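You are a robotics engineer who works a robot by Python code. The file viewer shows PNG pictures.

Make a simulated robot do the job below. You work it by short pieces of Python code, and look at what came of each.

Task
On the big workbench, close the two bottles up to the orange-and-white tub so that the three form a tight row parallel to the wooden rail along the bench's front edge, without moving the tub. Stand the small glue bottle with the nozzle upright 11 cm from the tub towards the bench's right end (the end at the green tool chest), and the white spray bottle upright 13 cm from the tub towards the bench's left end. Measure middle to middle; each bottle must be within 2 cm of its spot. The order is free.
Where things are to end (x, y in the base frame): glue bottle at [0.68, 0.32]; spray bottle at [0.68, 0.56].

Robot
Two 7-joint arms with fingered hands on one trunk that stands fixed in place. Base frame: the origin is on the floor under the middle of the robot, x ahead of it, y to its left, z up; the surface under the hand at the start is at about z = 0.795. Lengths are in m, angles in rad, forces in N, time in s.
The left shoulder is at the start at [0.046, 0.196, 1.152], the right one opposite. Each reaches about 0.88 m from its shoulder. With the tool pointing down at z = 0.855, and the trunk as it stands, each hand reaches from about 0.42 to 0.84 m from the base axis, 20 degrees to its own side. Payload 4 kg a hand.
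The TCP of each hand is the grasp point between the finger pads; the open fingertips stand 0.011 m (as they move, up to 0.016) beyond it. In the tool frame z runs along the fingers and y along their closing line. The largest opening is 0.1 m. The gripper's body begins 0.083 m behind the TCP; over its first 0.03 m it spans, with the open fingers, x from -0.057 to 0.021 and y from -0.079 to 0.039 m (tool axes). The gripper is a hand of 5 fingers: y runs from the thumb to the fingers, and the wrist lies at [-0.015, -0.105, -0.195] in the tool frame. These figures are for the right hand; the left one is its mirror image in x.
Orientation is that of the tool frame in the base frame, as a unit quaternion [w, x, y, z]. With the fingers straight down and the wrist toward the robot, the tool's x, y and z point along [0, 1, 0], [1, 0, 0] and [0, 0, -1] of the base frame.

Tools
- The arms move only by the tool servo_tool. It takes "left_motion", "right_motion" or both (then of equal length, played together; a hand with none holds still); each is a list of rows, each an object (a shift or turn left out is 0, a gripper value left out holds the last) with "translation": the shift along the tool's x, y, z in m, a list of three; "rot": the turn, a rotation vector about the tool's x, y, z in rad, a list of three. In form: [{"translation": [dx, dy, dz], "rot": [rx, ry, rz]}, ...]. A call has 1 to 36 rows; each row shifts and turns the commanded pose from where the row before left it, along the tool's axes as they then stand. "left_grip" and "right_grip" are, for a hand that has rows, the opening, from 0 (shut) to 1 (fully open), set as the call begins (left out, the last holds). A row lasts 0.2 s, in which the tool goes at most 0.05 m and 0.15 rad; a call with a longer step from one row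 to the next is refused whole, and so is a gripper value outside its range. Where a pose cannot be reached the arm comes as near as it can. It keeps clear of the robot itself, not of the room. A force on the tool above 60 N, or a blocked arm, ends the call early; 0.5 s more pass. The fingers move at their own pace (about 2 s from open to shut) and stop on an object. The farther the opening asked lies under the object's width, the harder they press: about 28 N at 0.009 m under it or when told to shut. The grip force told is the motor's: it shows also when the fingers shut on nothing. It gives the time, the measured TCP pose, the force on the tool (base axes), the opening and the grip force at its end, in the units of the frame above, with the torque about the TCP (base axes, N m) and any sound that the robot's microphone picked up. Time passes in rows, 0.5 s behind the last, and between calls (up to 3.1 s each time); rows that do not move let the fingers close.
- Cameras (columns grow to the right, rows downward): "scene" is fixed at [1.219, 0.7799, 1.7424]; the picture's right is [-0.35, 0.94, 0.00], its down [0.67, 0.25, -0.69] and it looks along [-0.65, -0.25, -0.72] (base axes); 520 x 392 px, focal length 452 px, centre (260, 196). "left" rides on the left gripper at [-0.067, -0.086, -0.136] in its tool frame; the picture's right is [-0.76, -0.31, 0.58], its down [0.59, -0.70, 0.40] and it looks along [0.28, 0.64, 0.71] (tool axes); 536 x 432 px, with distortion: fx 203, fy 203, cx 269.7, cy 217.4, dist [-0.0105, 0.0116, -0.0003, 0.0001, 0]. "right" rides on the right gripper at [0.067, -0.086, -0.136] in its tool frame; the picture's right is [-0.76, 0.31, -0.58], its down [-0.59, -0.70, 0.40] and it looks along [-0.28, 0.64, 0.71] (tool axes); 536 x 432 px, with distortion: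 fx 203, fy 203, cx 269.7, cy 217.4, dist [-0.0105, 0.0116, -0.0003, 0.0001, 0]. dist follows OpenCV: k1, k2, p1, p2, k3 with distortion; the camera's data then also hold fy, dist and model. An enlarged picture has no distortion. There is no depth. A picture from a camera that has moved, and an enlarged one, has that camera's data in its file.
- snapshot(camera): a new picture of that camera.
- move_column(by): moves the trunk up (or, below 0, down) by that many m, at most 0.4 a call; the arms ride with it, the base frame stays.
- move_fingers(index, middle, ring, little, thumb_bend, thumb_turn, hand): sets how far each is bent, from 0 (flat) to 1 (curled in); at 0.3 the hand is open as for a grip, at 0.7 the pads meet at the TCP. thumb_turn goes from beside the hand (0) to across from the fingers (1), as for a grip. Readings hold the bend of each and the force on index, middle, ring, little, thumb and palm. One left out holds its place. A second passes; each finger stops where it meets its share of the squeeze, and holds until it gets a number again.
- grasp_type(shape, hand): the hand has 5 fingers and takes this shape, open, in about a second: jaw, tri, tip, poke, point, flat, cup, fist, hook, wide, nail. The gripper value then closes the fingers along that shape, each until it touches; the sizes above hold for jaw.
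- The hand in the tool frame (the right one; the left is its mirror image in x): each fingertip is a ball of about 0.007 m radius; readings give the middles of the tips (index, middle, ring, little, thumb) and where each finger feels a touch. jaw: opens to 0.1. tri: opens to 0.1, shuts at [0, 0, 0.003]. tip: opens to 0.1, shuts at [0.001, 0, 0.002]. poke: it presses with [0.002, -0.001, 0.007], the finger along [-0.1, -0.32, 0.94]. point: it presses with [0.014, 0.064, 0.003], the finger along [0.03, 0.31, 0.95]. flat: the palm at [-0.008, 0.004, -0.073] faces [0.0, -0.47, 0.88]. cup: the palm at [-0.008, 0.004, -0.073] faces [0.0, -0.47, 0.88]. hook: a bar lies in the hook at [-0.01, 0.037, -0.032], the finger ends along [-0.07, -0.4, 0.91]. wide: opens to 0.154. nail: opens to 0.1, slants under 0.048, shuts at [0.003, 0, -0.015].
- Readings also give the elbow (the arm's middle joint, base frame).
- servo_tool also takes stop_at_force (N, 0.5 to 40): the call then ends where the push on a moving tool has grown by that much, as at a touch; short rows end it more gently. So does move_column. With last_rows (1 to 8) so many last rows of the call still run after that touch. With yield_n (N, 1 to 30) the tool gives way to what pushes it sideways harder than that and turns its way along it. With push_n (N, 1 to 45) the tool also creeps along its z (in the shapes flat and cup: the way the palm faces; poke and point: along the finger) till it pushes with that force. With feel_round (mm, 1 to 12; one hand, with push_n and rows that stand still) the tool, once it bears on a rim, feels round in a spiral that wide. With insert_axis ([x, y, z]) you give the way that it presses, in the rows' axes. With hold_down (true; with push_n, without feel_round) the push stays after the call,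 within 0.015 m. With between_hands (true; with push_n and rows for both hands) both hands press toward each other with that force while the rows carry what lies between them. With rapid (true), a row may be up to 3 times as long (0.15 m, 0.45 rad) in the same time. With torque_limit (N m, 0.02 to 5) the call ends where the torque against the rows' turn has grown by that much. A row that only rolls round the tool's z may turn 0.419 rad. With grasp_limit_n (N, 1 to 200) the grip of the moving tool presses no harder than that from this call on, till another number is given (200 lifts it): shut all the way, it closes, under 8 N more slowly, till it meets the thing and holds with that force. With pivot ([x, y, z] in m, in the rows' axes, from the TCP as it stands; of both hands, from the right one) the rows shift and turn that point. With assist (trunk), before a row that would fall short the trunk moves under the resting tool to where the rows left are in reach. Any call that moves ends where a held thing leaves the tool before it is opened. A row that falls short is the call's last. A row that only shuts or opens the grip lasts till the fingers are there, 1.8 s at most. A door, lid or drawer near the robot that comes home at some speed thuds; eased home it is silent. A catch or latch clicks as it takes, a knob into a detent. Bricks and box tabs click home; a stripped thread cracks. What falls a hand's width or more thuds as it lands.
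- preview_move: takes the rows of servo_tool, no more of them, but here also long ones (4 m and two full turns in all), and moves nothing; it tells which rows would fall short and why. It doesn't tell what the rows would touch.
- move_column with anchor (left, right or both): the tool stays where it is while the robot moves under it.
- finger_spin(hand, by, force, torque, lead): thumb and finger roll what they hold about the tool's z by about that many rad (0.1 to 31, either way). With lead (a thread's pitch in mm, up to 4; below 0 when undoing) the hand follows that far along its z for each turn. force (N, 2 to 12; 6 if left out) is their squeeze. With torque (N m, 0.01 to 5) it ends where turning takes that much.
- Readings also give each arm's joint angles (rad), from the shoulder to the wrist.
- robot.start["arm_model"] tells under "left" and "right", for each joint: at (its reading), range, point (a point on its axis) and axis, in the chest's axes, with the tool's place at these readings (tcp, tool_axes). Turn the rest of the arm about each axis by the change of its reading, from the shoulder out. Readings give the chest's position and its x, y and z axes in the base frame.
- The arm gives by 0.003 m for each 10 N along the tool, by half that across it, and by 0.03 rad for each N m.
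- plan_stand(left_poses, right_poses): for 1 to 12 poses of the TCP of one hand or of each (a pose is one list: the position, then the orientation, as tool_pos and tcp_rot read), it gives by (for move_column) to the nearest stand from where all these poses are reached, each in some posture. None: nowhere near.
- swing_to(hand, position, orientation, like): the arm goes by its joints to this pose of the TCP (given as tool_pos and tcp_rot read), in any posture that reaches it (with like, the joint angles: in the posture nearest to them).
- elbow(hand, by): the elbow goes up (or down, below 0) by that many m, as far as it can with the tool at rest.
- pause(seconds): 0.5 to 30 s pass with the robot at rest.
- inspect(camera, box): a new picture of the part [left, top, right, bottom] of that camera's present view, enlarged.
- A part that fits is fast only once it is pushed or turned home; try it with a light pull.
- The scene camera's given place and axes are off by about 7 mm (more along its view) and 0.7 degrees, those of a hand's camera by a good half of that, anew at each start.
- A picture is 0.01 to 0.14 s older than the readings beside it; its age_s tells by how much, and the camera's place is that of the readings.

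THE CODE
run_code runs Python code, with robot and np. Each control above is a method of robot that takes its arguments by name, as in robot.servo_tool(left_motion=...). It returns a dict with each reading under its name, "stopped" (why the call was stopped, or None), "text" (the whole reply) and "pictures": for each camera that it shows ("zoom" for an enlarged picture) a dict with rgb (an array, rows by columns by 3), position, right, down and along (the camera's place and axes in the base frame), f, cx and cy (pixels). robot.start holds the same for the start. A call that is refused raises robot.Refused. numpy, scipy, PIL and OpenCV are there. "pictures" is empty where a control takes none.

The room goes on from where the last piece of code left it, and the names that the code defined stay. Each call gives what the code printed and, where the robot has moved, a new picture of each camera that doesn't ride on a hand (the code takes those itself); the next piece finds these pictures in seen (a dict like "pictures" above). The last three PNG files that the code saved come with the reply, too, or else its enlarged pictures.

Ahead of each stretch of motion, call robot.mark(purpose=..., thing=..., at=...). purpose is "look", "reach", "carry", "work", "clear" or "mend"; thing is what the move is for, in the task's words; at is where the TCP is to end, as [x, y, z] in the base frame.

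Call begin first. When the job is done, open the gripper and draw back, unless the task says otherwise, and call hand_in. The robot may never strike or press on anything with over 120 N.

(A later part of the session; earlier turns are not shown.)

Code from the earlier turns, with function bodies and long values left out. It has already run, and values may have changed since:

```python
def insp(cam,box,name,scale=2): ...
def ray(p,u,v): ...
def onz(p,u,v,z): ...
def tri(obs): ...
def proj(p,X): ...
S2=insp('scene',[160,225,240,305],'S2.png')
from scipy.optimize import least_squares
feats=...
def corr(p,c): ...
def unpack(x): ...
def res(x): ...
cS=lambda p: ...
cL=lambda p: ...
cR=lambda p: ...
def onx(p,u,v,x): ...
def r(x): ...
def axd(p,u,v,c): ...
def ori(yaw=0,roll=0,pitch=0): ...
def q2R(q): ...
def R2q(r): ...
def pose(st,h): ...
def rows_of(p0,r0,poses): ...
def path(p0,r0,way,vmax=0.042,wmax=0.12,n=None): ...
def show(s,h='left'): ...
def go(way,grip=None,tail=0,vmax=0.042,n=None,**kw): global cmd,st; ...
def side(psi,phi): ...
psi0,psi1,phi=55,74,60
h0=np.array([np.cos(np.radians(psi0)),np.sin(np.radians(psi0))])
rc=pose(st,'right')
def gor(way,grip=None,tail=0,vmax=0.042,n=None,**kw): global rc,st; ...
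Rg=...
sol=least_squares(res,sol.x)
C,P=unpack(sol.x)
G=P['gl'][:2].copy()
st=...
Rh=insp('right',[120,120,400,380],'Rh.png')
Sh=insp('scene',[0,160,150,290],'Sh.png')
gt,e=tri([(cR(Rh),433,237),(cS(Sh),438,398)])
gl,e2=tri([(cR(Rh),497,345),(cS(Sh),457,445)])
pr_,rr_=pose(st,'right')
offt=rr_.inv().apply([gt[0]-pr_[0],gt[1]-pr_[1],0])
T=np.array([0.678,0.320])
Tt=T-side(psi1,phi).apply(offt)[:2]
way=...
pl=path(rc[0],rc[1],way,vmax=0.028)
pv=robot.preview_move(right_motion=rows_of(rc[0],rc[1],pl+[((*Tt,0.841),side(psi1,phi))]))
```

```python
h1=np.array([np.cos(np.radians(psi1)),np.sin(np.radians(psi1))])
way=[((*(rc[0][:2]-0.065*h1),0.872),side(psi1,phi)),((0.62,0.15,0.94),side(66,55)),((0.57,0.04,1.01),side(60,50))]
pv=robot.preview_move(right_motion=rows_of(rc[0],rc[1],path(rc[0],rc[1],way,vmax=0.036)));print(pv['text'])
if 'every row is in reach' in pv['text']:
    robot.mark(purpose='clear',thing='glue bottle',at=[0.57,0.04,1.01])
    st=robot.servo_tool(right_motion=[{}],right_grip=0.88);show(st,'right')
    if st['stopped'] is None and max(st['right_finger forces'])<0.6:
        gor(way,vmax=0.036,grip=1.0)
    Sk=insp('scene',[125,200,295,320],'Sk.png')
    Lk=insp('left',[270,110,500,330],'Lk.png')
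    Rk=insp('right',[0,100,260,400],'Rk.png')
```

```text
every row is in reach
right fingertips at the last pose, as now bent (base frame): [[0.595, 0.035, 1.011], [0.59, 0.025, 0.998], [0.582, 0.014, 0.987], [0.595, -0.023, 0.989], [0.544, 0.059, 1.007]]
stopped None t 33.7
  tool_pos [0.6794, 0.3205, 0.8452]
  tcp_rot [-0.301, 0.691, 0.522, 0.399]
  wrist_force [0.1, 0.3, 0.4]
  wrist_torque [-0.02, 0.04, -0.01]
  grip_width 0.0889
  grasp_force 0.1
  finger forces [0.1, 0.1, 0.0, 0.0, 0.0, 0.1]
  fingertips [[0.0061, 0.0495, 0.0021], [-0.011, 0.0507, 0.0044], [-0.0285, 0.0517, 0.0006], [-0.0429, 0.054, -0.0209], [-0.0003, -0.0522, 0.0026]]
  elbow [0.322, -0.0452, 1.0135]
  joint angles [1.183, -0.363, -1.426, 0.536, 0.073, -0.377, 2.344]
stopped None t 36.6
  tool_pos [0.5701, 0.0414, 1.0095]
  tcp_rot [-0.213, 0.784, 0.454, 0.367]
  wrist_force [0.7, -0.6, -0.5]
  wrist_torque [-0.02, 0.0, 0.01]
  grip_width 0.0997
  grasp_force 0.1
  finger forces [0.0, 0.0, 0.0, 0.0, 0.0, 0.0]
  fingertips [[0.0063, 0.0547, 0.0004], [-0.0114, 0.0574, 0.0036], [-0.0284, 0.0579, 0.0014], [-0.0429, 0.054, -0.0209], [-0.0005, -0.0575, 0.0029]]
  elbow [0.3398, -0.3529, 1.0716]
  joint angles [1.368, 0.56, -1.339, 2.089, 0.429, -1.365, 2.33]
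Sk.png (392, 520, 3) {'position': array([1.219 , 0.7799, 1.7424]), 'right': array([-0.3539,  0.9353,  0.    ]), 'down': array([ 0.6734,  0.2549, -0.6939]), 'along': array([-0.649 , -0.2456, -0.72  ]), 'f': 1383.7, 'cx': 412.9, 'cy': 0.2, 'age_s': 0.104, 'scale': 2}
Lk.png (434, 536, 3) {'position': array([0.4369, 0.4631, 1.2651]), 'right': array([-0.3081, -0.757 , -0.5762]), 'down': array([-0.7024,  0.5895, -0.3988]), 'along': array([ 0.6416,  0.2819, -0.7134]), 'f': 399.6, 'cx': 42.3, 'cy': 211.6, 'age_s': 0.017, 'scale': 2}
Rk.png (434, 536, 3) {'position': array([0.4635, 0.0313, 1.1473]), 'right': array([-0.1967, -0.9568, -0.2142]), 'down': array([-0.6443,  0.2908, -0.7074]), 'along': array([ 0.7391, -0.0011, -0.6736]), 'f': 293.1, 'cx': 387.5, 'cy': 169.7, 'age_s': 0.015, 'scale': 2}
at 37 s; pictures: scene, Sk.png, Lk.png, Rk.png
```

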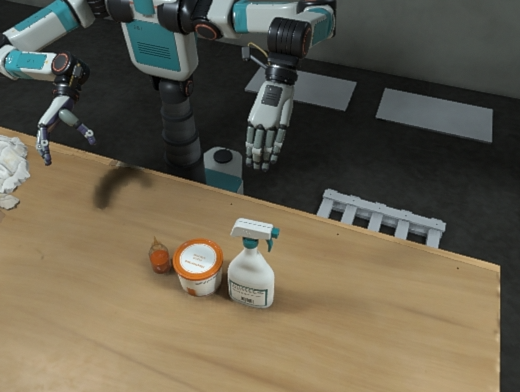

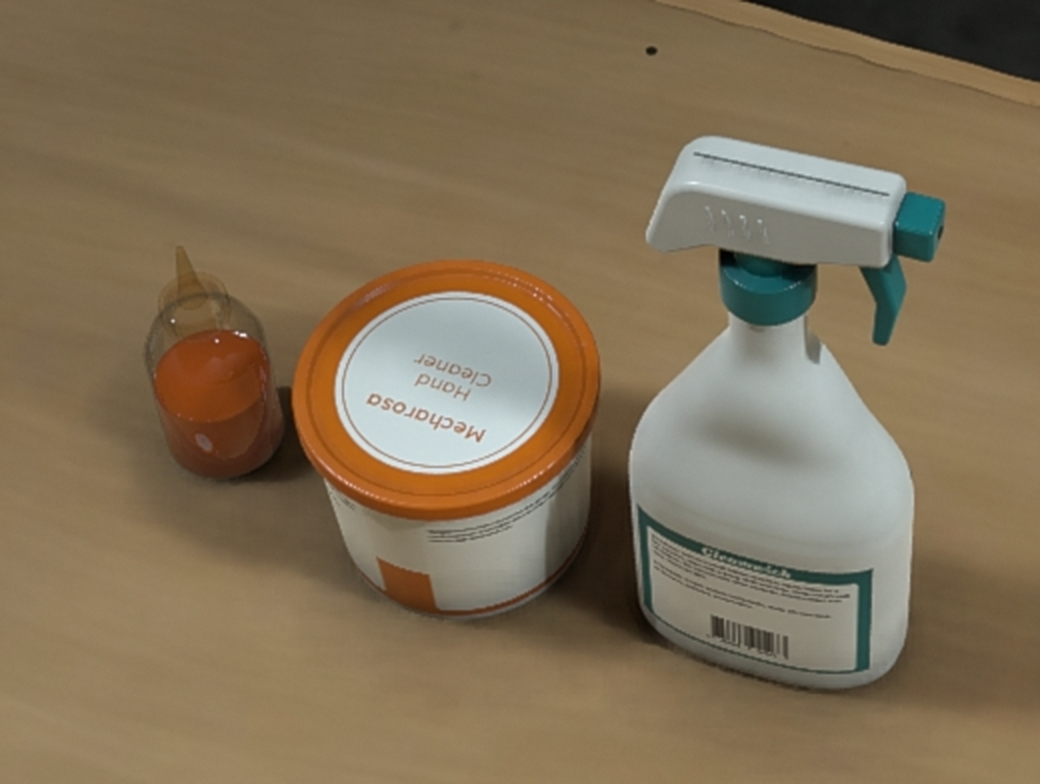

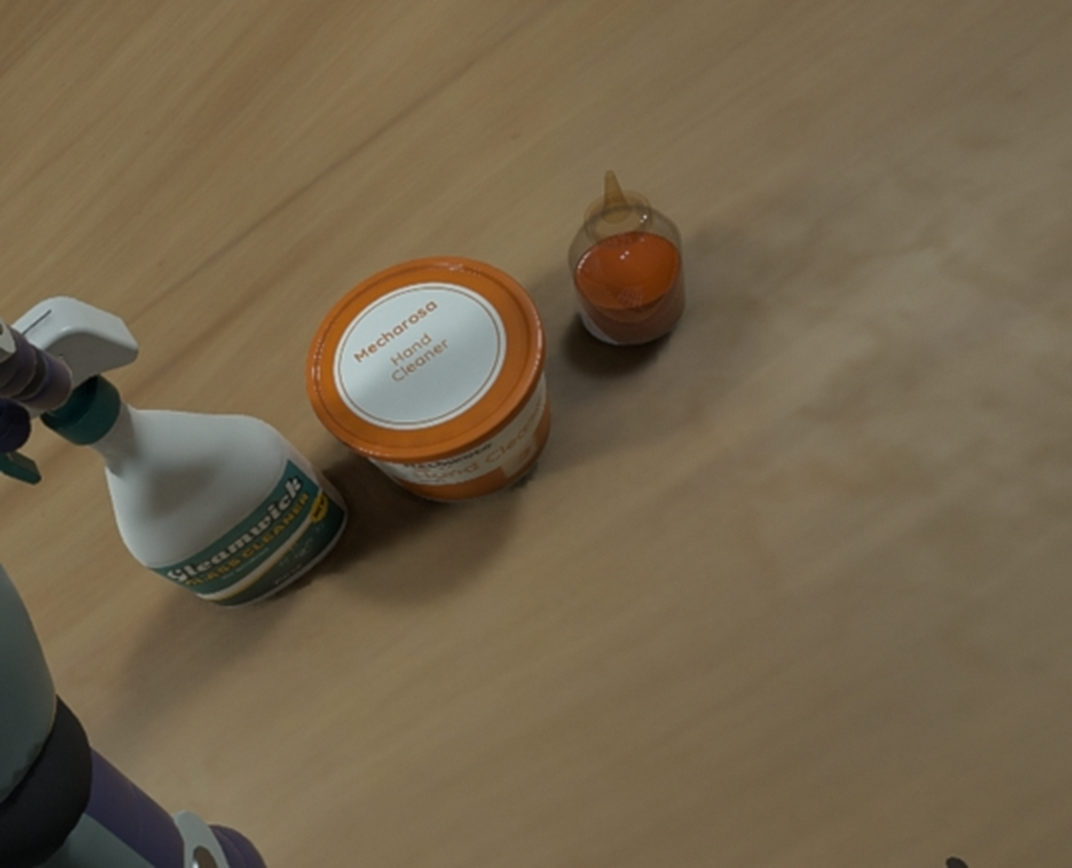

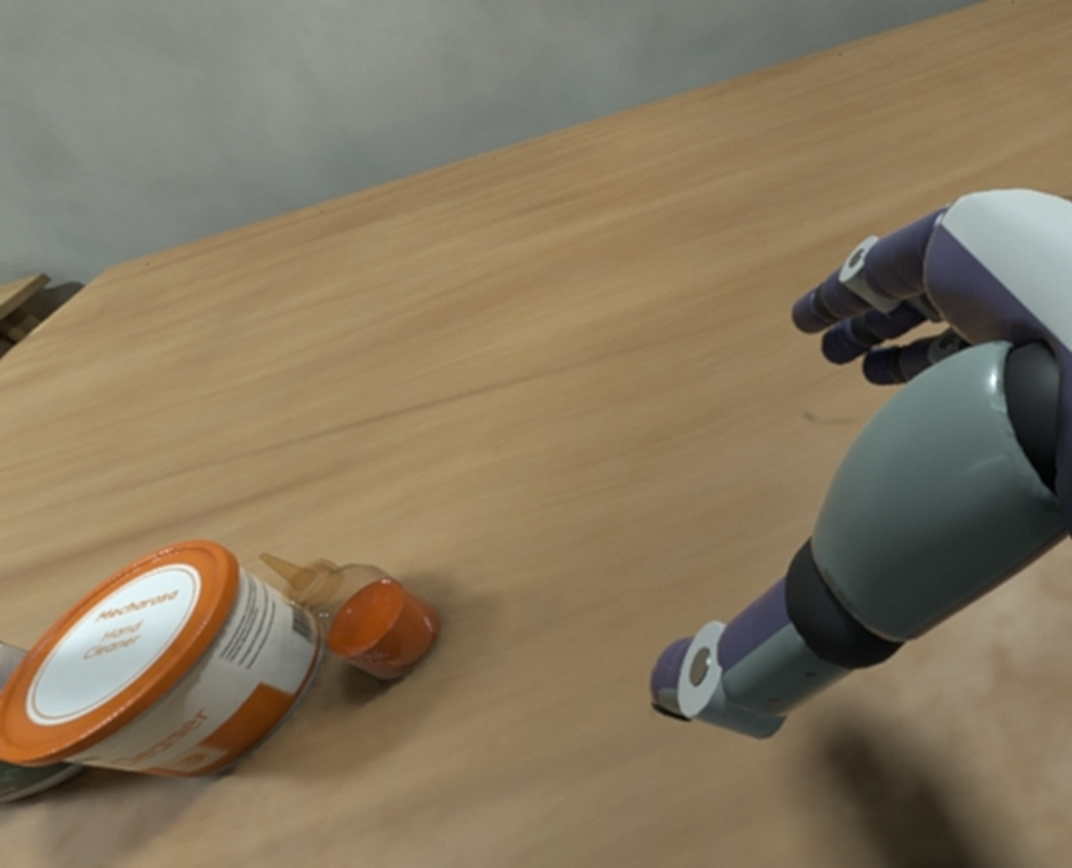

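```python
g=tri([(cS(Sk),180,248),(cL(Lk),610,173),(cR(Rk),263,557)]);print('glue tip',g)
t=tri([(cS(Sk),447,382),(cL(Lk),420,356)]);print('tub',t,'before',P['tubc'].round(4))
print('tub M px now (485,432) vs start projected',proj(cS(Sk),onz(cS(S2),561,403,0.885)).round(0))
lb=onz(cS(Sk),695,154,1.0655);lf=onz(cS(Sk),888,195,1.0655)
print('lb tri',tri([(cS(Sk),695,154),(cL(Lk),50,311)]))
s=lb+(lf-lb)*(0.1805-0.1578)/(0.2223-0.1578);print('spray axis',s.round(4))
print('glue-tub',(g[0]-t[0])[:2],'spray-tub',(s-t[0])[:2].round(4))
print('errors',np.linalg.norm(g[0][:2]-[0.68,0.32]),np.linalg.norm(s[:2]-[0.68,0.56]))
```

```text
glue tip (array([0.6745, 0.3208, 0.915 ]), [0.0007, 0.0006, 0.0005])
tub (array([0.6741, 0.4303, 0.8823]), [0.0007, 0.0007]) before [0.6754 0.4315 0.8839]
tub M px now (485,432) vs start projected [[484. 429.]]
lb tri (array([0.6779, 0.5392, 1.0632]), [0.0003, 0.0003])
spray axis [0.6775 0.5629 1.0655]
glue-tub [ 0.0004 -0.1095] spray-tub [0.0034 0.1326]
errors 0.005557877292636157 0.003843180108609659
at 37 s; pictures: none, as the robot has not moved
```

Request:
hand_in()

```text
Handed in.
```

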